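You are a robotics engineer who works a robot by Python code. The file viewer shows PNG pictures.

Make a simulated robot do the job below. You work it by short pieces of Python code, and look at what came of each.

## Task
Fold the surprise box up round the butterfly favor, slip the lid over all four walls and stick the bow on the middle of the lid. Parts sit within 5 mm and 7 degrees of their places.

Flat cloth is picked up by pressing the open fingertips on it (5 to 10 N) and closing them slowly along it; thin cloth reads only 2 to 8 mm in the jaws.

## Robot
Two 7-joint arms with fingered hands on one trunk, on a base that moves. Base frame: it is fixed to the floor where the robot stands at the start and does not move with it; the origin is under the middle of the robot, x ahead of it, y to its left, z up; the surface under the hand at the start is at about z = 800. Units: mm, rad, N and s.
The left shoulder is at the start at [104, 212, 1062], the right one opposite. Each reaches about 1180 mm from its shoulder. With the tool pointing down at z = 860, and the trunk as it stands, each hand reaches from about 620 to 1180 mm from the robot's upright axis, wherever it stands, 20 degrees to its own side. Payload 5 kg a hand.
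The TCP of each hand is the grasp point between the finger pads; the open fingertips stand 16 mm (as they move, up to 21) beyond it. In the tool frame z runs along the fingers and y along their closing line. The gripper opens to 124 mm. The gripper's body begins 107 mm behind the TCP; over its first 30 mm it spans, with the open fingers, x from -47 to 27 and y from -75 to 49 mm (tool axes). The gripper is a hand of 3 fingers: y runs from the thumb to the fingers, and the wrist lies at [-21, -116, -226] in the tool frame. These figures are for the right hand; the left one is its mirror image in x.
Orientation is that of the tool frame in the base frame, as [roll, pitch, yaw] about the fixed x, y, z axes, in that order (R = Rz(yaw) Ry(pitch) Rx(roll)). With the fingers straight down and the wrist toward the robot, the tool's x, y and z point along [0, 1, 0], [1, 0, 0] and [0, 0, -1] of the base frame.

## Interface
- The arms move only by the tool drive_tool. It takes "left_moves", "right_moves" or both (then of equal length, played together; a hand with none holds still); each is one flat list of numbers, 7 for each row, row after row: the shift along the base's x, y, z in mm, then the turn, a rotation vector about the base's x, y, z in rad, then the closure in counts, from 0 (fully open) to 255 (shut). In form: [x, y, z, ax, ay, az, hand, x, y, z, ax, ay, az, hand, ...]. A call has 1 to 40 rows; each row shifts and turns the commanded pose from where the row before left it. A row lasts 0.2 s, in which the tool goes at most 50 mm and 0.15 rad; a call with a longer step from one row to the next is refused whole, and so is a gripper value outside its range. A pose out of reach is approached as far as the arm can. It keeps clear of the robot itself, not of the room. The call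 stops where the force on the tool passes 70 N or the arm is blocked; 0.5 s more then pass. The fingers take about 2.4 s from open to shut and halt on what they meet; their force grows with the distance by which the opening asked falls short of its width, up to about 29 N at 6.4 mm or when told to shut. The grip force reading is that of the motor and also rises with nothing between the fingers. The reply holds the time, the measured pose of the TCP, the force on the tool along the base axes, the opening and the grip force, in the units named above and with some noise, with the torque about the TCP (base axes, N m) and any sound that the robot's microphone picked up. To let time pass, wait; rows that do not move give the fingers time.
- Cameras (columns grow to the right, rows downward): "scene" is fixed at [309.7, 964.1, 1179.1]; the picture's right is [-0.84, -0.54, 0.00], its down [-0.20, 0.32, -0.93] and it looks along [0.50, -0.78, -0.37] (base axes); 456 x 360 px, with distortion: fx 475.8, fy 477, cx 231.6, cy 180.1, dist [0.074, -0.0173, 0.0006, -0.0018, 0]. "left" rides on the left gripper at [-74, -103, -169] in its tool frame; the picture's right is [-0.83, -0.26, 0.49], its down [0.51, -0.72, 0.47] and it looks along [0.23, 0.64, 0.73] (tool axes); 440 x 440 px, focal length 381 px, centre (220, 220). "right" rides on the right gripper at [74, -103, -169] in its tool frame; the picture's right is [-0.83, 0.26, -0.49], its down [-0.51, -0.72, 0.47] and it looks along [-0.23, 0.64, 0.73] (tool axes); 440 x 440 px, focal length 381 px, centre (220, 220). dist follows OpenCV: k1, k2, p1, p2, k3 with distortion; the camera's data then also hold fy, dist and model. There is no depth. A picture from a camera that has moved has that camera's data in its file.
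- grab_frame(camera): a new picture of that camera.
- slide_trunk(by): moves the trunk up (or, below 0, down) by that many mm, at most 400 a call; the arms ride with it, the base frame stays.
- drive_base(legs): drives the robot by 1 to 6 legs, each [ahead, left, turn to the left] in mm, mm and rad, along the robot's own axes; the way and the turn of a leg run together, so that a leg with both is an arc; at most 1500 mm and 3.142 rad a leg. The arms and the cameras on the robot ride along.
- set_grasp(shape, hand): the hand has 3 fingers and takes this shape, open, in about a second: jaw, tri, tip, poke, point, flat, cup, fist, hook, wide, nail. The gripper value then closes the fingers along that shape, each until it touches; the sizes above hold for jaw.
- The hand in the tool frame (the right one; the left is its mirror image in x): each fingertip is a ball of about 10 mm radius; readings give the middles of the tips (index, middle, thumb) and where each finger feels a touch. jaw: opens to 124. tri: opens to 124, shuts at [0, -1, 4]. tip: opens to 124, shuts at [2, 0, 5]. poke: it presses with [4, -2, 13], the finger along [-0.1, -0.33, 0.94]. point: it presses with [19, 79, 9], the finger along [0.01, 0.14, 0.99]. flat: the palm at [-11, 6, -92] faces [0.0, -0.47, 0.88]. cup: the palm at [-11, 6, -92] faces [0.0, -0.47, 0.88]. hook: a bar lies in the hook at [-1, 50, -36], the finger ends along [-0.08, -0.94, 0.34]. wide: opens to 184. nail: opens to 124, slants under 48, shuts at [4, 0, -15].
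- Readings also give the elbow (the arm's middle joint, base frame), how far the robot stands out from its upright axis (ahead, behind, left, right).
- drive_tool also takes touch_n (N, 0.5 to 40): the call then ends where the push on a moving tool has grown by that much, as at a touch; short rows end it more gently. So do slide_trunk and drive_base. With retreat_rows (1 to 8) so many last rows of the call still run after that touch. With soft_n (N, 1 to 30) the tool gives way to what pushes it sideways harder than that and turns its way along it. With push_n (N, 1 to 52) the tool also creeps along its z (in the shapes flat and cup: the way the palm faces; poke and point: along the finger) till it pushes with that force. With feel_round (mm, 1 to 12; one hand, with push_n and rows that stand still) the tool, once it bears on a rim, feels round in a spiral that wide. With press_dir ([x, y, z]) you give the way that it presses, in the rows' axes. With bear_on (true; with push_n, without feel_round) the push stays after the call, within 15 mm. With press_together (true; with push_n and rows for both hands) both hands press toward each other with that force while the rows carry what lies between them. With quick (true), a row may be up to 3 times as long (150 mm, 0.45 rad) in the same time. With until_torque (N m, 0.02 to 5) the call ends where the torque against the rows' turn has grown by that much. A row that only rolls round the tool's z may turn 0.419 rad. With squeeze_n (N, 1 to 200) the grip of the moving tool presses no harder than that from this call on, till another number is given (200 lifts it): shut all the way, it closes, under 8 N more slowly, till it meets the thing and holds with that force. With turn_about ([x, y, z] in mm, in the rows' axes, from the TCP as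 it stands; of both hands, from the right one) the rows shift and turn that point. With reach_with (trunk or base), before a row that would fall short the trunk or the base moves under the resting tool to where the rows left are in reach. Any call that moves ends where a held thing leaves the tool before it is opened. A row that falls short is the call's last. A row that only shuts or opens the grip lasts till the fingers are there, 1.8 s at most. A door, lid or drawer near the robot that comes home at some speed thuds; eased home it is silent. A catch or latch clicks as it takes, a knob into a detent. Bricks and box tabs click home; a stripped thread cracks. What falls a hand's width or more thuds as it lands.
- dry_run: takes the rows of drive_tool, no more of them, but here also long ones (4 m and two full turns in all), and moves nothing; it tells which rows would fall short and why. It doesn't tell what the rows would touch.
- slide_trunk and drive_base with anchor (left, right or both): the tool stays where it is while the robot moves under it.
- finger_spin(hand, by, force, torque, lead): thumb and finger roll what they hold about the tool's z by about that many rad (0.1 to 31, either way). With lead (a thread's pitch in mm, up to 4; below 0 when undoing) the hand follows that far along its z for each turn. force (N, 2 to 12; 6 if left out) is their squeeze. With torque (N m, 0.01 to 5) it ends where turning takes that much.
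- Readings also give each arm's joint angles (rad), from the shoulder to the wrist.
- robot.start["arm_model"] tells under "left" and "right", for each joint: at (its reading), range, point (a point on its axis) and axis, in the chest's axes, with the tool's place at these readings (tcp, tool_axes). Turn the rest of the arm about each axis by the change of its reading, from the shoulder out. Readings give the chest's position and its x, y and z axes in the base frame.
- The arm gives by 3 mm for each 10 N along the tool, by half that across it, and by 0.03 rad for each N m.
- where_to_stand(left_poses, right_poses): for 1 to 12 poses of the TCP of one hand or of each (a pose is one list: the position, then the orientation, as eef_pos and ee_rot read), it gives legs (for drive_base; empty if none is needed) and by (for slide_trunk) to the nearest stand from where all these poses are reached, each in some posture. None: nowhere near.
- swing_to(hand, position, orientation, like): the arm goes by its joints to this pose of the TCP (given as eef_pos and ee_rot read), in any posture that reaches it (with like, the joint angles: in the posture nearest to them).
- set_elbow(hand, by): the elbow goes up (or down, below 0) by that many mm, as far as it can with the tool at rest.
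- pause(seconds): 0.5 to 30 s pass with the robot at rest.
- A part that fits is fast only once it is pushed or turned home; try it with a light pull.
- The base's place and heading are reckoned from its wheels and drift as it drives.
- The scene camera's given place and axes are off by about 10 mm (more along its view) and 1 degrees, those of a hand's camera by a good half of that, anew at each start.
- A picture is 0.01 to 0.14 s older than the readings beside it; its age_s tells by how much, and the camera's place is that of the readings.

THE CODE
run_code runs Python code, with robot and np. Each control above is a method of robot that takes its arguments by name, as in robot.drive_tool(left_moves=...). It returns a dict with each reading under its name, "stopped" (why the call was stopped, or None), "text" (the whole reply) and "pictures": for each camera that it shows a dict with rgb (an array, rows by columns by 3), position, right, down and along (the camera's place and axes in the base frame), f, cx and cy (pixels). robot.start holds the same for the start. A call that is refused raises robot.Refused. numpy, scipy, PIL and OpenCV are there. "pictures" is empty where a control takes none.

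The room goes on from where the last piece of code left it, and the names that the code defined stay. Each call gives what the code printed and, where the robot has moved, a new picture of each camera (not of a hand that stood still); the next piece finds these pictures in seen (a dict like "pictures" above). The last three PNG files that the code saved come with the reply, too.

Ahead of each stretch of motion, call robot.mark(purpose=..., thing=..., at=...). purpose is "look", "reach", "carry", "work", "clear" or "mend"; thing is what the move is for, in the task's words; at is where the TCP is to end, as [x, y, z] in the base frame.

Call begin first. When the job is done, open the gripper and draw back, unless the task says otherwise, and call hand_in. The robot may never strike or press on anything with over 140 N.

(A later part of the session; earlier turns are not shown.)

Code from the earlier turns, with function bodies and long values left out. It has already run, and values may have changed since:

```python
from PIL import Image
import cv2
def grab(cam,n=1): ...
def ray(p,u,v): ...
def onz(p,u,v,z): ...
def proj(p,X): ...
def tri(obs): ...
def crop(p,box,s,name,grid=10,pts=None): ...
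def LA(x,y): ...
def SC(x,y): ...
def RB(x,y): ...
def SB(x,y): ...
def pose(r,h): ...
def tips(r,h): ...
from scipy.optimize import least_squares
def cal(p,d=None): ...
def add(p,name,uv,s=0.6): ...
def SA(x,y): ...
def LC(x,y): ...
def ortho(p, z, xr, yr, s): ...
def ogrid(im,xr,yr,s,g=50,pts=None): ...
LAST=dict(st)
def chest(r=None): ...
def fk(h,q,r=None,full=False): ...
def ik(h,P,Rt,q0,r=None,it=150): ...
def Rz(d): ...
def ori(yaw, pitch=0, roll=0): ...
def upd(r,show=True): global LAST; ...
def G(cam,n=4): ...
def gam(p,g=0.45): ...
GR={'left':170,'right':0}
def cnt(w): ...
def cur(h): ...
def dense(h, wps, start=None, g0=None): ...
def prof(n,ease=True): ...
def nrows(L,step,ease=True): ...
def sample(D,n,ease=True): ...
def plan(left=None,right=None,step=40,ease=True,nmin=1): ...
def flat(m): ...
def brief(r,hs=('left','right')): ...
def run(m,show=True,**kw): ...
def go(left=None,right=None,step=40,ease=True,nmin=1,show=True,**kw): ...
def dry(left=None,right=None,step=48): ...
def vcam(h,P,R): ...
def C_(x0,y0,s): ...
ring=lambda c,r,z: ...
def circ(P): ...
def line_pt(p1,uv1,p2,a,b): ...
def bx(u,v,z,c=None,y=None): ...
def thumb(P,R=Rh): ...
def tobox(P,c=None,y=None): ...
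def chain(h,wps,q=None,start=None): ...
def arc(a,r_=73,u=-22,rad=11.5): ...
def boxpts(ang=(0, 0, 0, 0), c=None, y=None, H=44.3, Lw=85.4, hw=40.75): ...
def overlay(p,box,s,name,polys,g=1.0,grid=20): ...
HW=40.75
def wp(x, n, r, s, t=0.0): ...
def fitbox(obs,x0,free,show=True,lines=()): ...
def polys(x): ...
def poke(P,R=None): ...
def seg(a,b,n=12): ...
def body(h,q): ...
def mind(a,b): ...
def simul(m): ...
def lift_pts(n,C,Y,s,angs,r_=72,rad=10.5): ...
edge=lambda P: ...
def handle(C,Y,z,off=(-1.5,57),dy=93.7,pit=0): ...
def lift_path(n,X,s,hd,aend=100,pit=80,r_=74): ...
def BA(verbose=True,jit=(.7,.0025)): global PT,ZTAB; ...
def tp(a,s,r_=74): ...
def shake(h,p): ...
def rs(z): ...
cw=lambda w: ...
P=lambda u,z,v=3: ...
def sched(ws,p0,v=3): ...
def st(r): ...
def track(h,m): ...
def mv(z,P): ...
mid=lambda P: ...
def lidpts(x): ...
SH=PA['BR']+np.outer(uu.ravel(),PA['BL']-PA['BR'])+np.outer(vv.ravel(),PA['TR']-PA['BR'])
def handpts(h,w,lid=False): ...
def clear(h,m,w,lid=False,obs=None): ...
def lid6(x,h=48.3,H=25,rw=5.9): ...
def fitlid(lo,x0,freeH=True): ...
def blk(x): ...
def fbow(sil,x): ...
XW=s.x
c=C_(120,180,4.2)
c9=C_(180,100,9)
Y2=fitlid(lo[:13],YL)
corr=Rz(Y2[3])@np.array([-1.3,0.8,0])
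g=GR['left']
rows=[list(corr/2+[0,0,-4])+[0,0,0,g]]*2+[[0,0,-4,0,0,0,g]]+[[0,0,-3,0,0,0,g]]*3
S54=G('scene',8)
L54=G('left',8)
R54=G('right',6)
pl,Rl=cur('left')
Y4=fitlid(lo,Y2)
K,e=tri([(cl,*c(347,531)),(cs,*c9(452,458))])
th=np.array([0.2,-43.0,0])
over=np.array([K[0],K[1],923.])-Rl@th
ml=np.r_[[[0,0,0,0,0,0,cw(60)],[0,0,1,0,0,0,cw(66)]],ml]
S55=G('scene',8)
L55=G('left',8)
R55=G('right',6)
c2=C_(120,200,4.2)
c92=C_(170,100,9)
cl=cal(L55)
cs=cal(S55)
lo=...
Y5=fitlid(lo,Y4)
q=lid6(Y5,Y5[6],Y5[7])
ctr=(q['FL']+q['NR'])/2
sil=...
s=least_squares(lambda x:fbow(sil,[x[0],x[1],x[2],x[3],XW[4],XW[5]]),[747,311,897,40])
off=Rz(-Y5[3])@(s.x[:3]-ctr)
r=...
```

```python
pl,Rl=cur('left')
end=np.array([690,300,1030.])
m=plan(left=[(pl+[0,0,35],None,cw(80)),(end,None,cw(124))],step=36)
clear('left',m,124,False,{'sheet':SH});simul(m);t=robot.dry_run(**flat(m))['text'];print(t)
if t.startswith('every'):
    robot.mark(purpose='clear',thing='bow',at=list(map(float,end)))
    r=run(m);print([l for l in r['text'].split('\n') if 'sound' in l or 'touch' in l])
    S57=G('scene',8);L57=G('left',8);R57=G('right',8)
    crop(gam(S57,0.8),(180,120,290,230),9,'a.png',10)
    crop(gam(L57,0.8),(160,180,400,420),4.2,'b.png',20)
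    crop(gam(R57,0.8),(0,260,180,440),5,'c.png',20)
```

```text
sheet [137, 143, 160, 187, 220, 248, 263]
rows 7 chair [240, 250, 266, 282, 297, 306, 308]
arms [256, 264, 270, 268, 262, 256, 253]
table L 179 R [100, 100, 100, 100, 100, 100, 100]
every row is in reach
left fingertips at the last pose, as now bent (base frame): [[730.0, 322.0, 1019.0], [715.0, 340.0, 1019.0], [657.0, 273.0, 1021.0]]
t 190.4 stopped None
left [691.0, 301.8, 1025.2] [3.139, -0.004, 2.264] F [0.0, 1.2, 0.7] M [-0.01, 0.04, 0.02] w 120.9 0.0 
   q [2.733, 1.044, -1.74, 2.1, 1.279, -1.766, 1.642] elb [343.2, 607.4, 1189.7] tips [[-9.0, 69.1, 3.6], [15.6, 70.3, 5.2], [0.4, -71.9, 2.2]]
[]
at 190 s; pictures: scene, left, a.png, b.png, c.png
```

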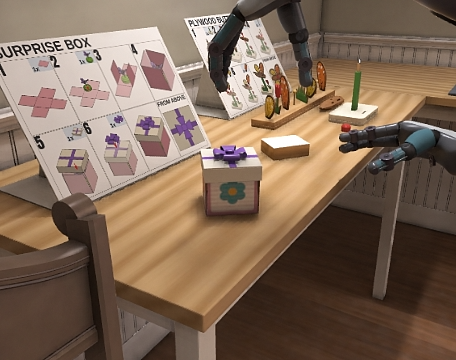

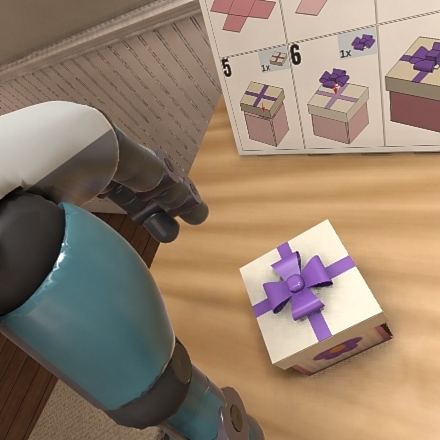

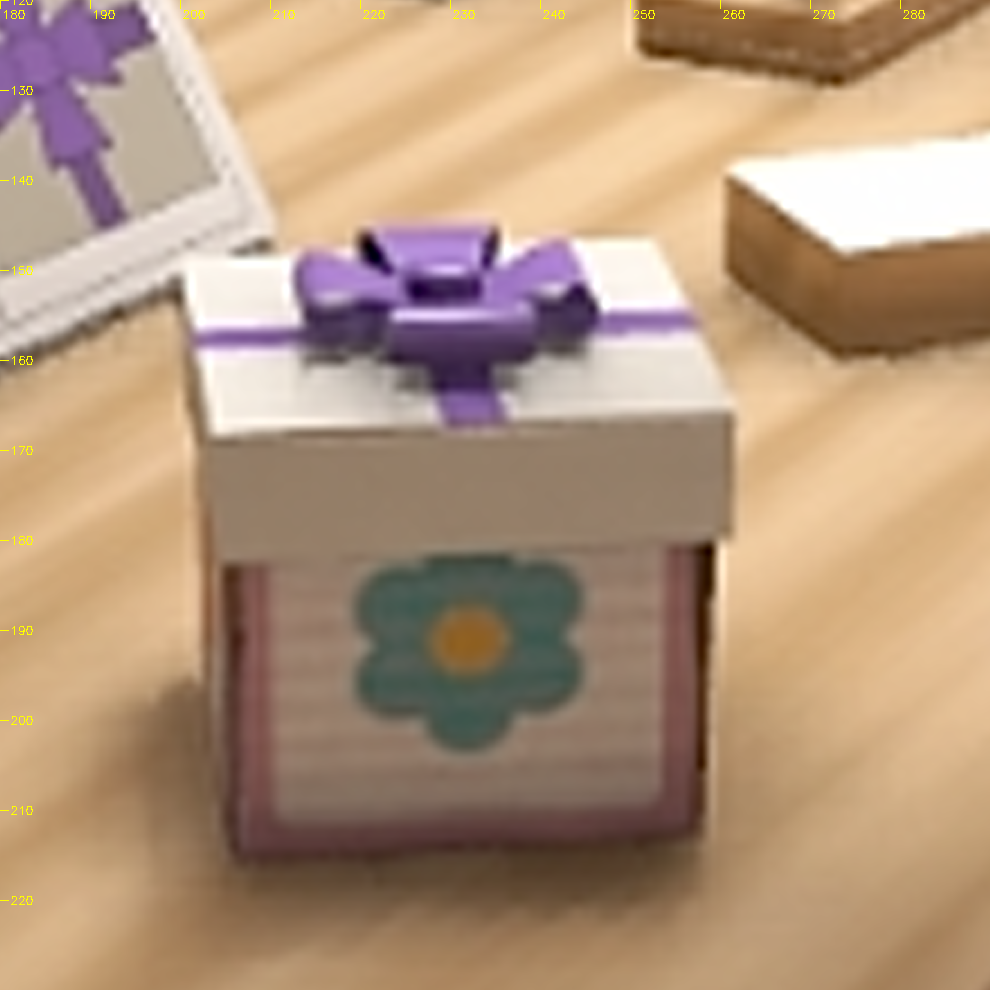

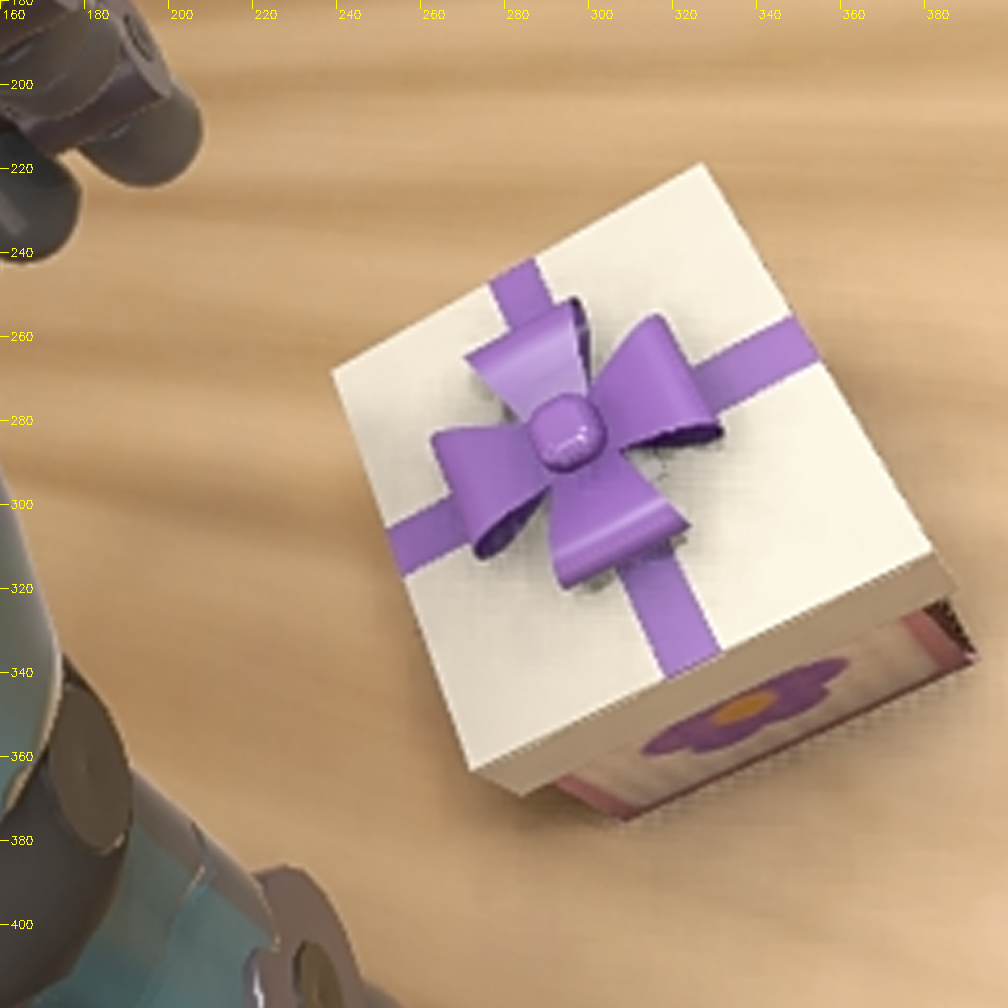

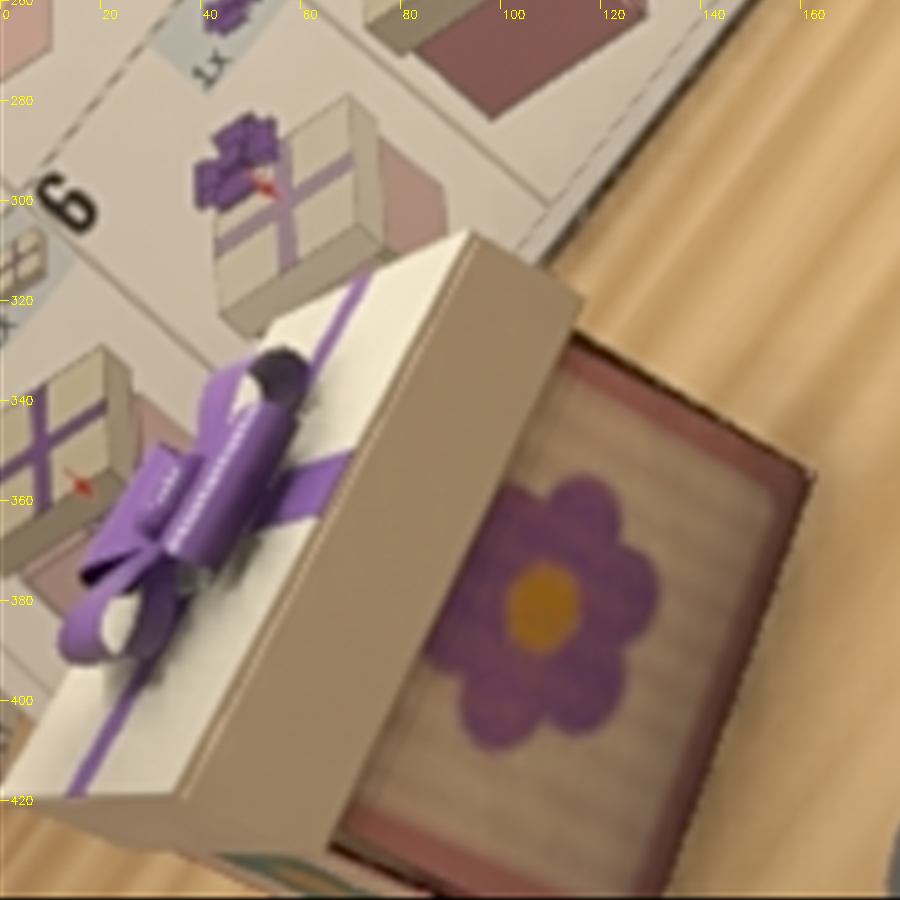

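```python
c=C_(160,180,4.2);c9=C_(180,120,9);cl=cal(L57);cs=cal(S57)
lo=[(L57,'FR',c(703,162)),(L57,'NR',c(934,549)),(L57,'NL',c(470,770)),(L57,'FL',c(331,371)),(L57,'NLb',c(521,797)),(L57,'NRb',c(957,589)),(L57,'r1',c(793,315)),(L57,'n1',c(670,677)),(L57,'l2',c(405,577)),(L57,'f1',c(488,283)),
(S57,'FL',c9(211,436)),(S57,'NL',c9(735,409)),(S57,'FLb',c9(222,565)),(S57,'NLb',c9(733,538)),(S57,'NR',c9(655,238)),(S57,'FR',c9(182,258))]
Y=fitlid(lo,Y5);q=lid6(Y,Y[6],Y[7]);ctr=(q['FL']+q['NR'])/2
sil=[(cl,0,c(475,350)),(cl,0,c(566,301)),(cl,3,c(664,321)),(cl,3,c(720,424)),(cl,1,c(432,445)),(cl,1,c(472,546)),(cl,2,c(575,586)),(cl,2,c(683,531)),(cs,1,c9(400,365)),(cs,1,c9(528,360)),(cs,3,c9(370,229)),(cs,3,c9(490,225)),(cs,0,c9(296,280)),(cs,2,c9(598,305))]
s=least_squares(lambda x:fbow(sil,[x[0],x[1],x[2],x[3],XW[4],XW[5]]),[747,311,897,40]);print('bow off',Rz(-Y[3])@(s.x[:3]-ctr),'yaw',s.x[3]-Y[3],s.fun.round(1))
obs=[(L57,c(624,822),'purple',0,-HW,-0.7),(L57,c(973,661),'purple',0,HW,-0.7),(S57,c9(705,833),'teal',0,HW+2,-0.7),(S57,c9(235,861),'teal',0,-HW-2,-0.7)]
Xf=fitbox(obs,[748,311,220,89,89,89,89,0,0,0],[0,1,2]);print('lid on base',tobox(ctr,Xf,Xf[2]),Y[3]-Xf[2]+180)
s0=robot.start['pictures']['scene']['rgb']
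Image.fromarray(np.vstack([cv2.resize(np.array(s0,np.uint8),None,fx=2,fy=2,interpolation=cv2.INTER_CUBIC)[:520],cv2.resize(np.array(S57['rgb']).astype(np.uint8),None,fx=2,fy=2,interpolation=cv2.INTER_CUBIC)[:520]])).save('a.png')
```

```text
lid [748.02 311.9  862.53  39.9    0.18   0.07  48.1   25.44] [-0.1  0.4  0.1  0.   0.4  0.1  0.1  0.2  0.1 -0.3  0.6  0.1  0.  -0.2
 -1.   0.1 -0.3  0.2  0.1  0.2 -0.1 -0.3  0.  -0.1 -0.9 -0.2 -0.1 -0.2
 -0.4  0.  -0.3  0.1 -0.2  0.2]
bow off [0.4  1.89 8.41] yaw 0.13143212536266446 [ 0.5  0.2 -0.1  0.  -0.  -0.1  0.2  0.2  0.4  0.5  0.3  0.2 -0.2  0.2]
fit [748.   313.79 220.67  89.    89.    89.    89.     0.     0.     0.  ] res [ 3.9 -0.7 -2.2  0.9 -1.4 -0.1  1.3 -0. ]
lid on base [  1.18   1.52 887.96] -0.7763554038829739
at 190 s; pictures: a.png
```

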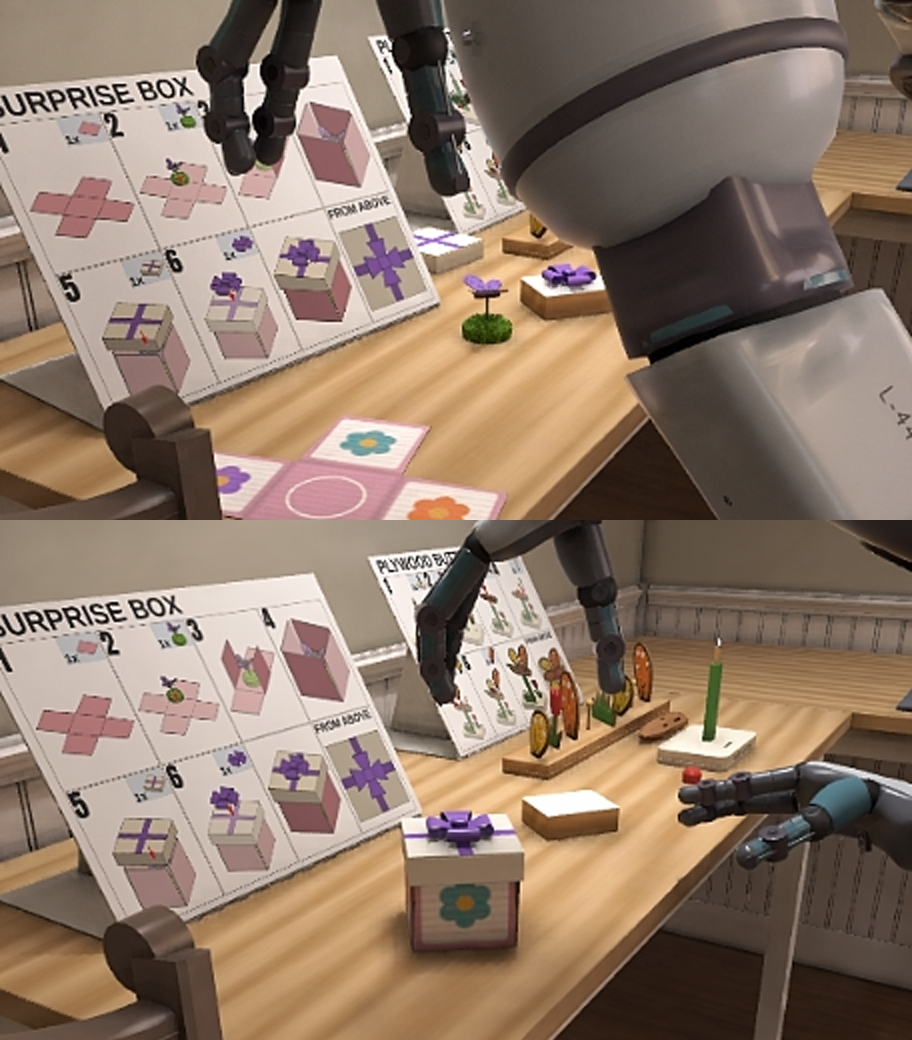

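Request:
hand_in()

```text
Handed in.
```

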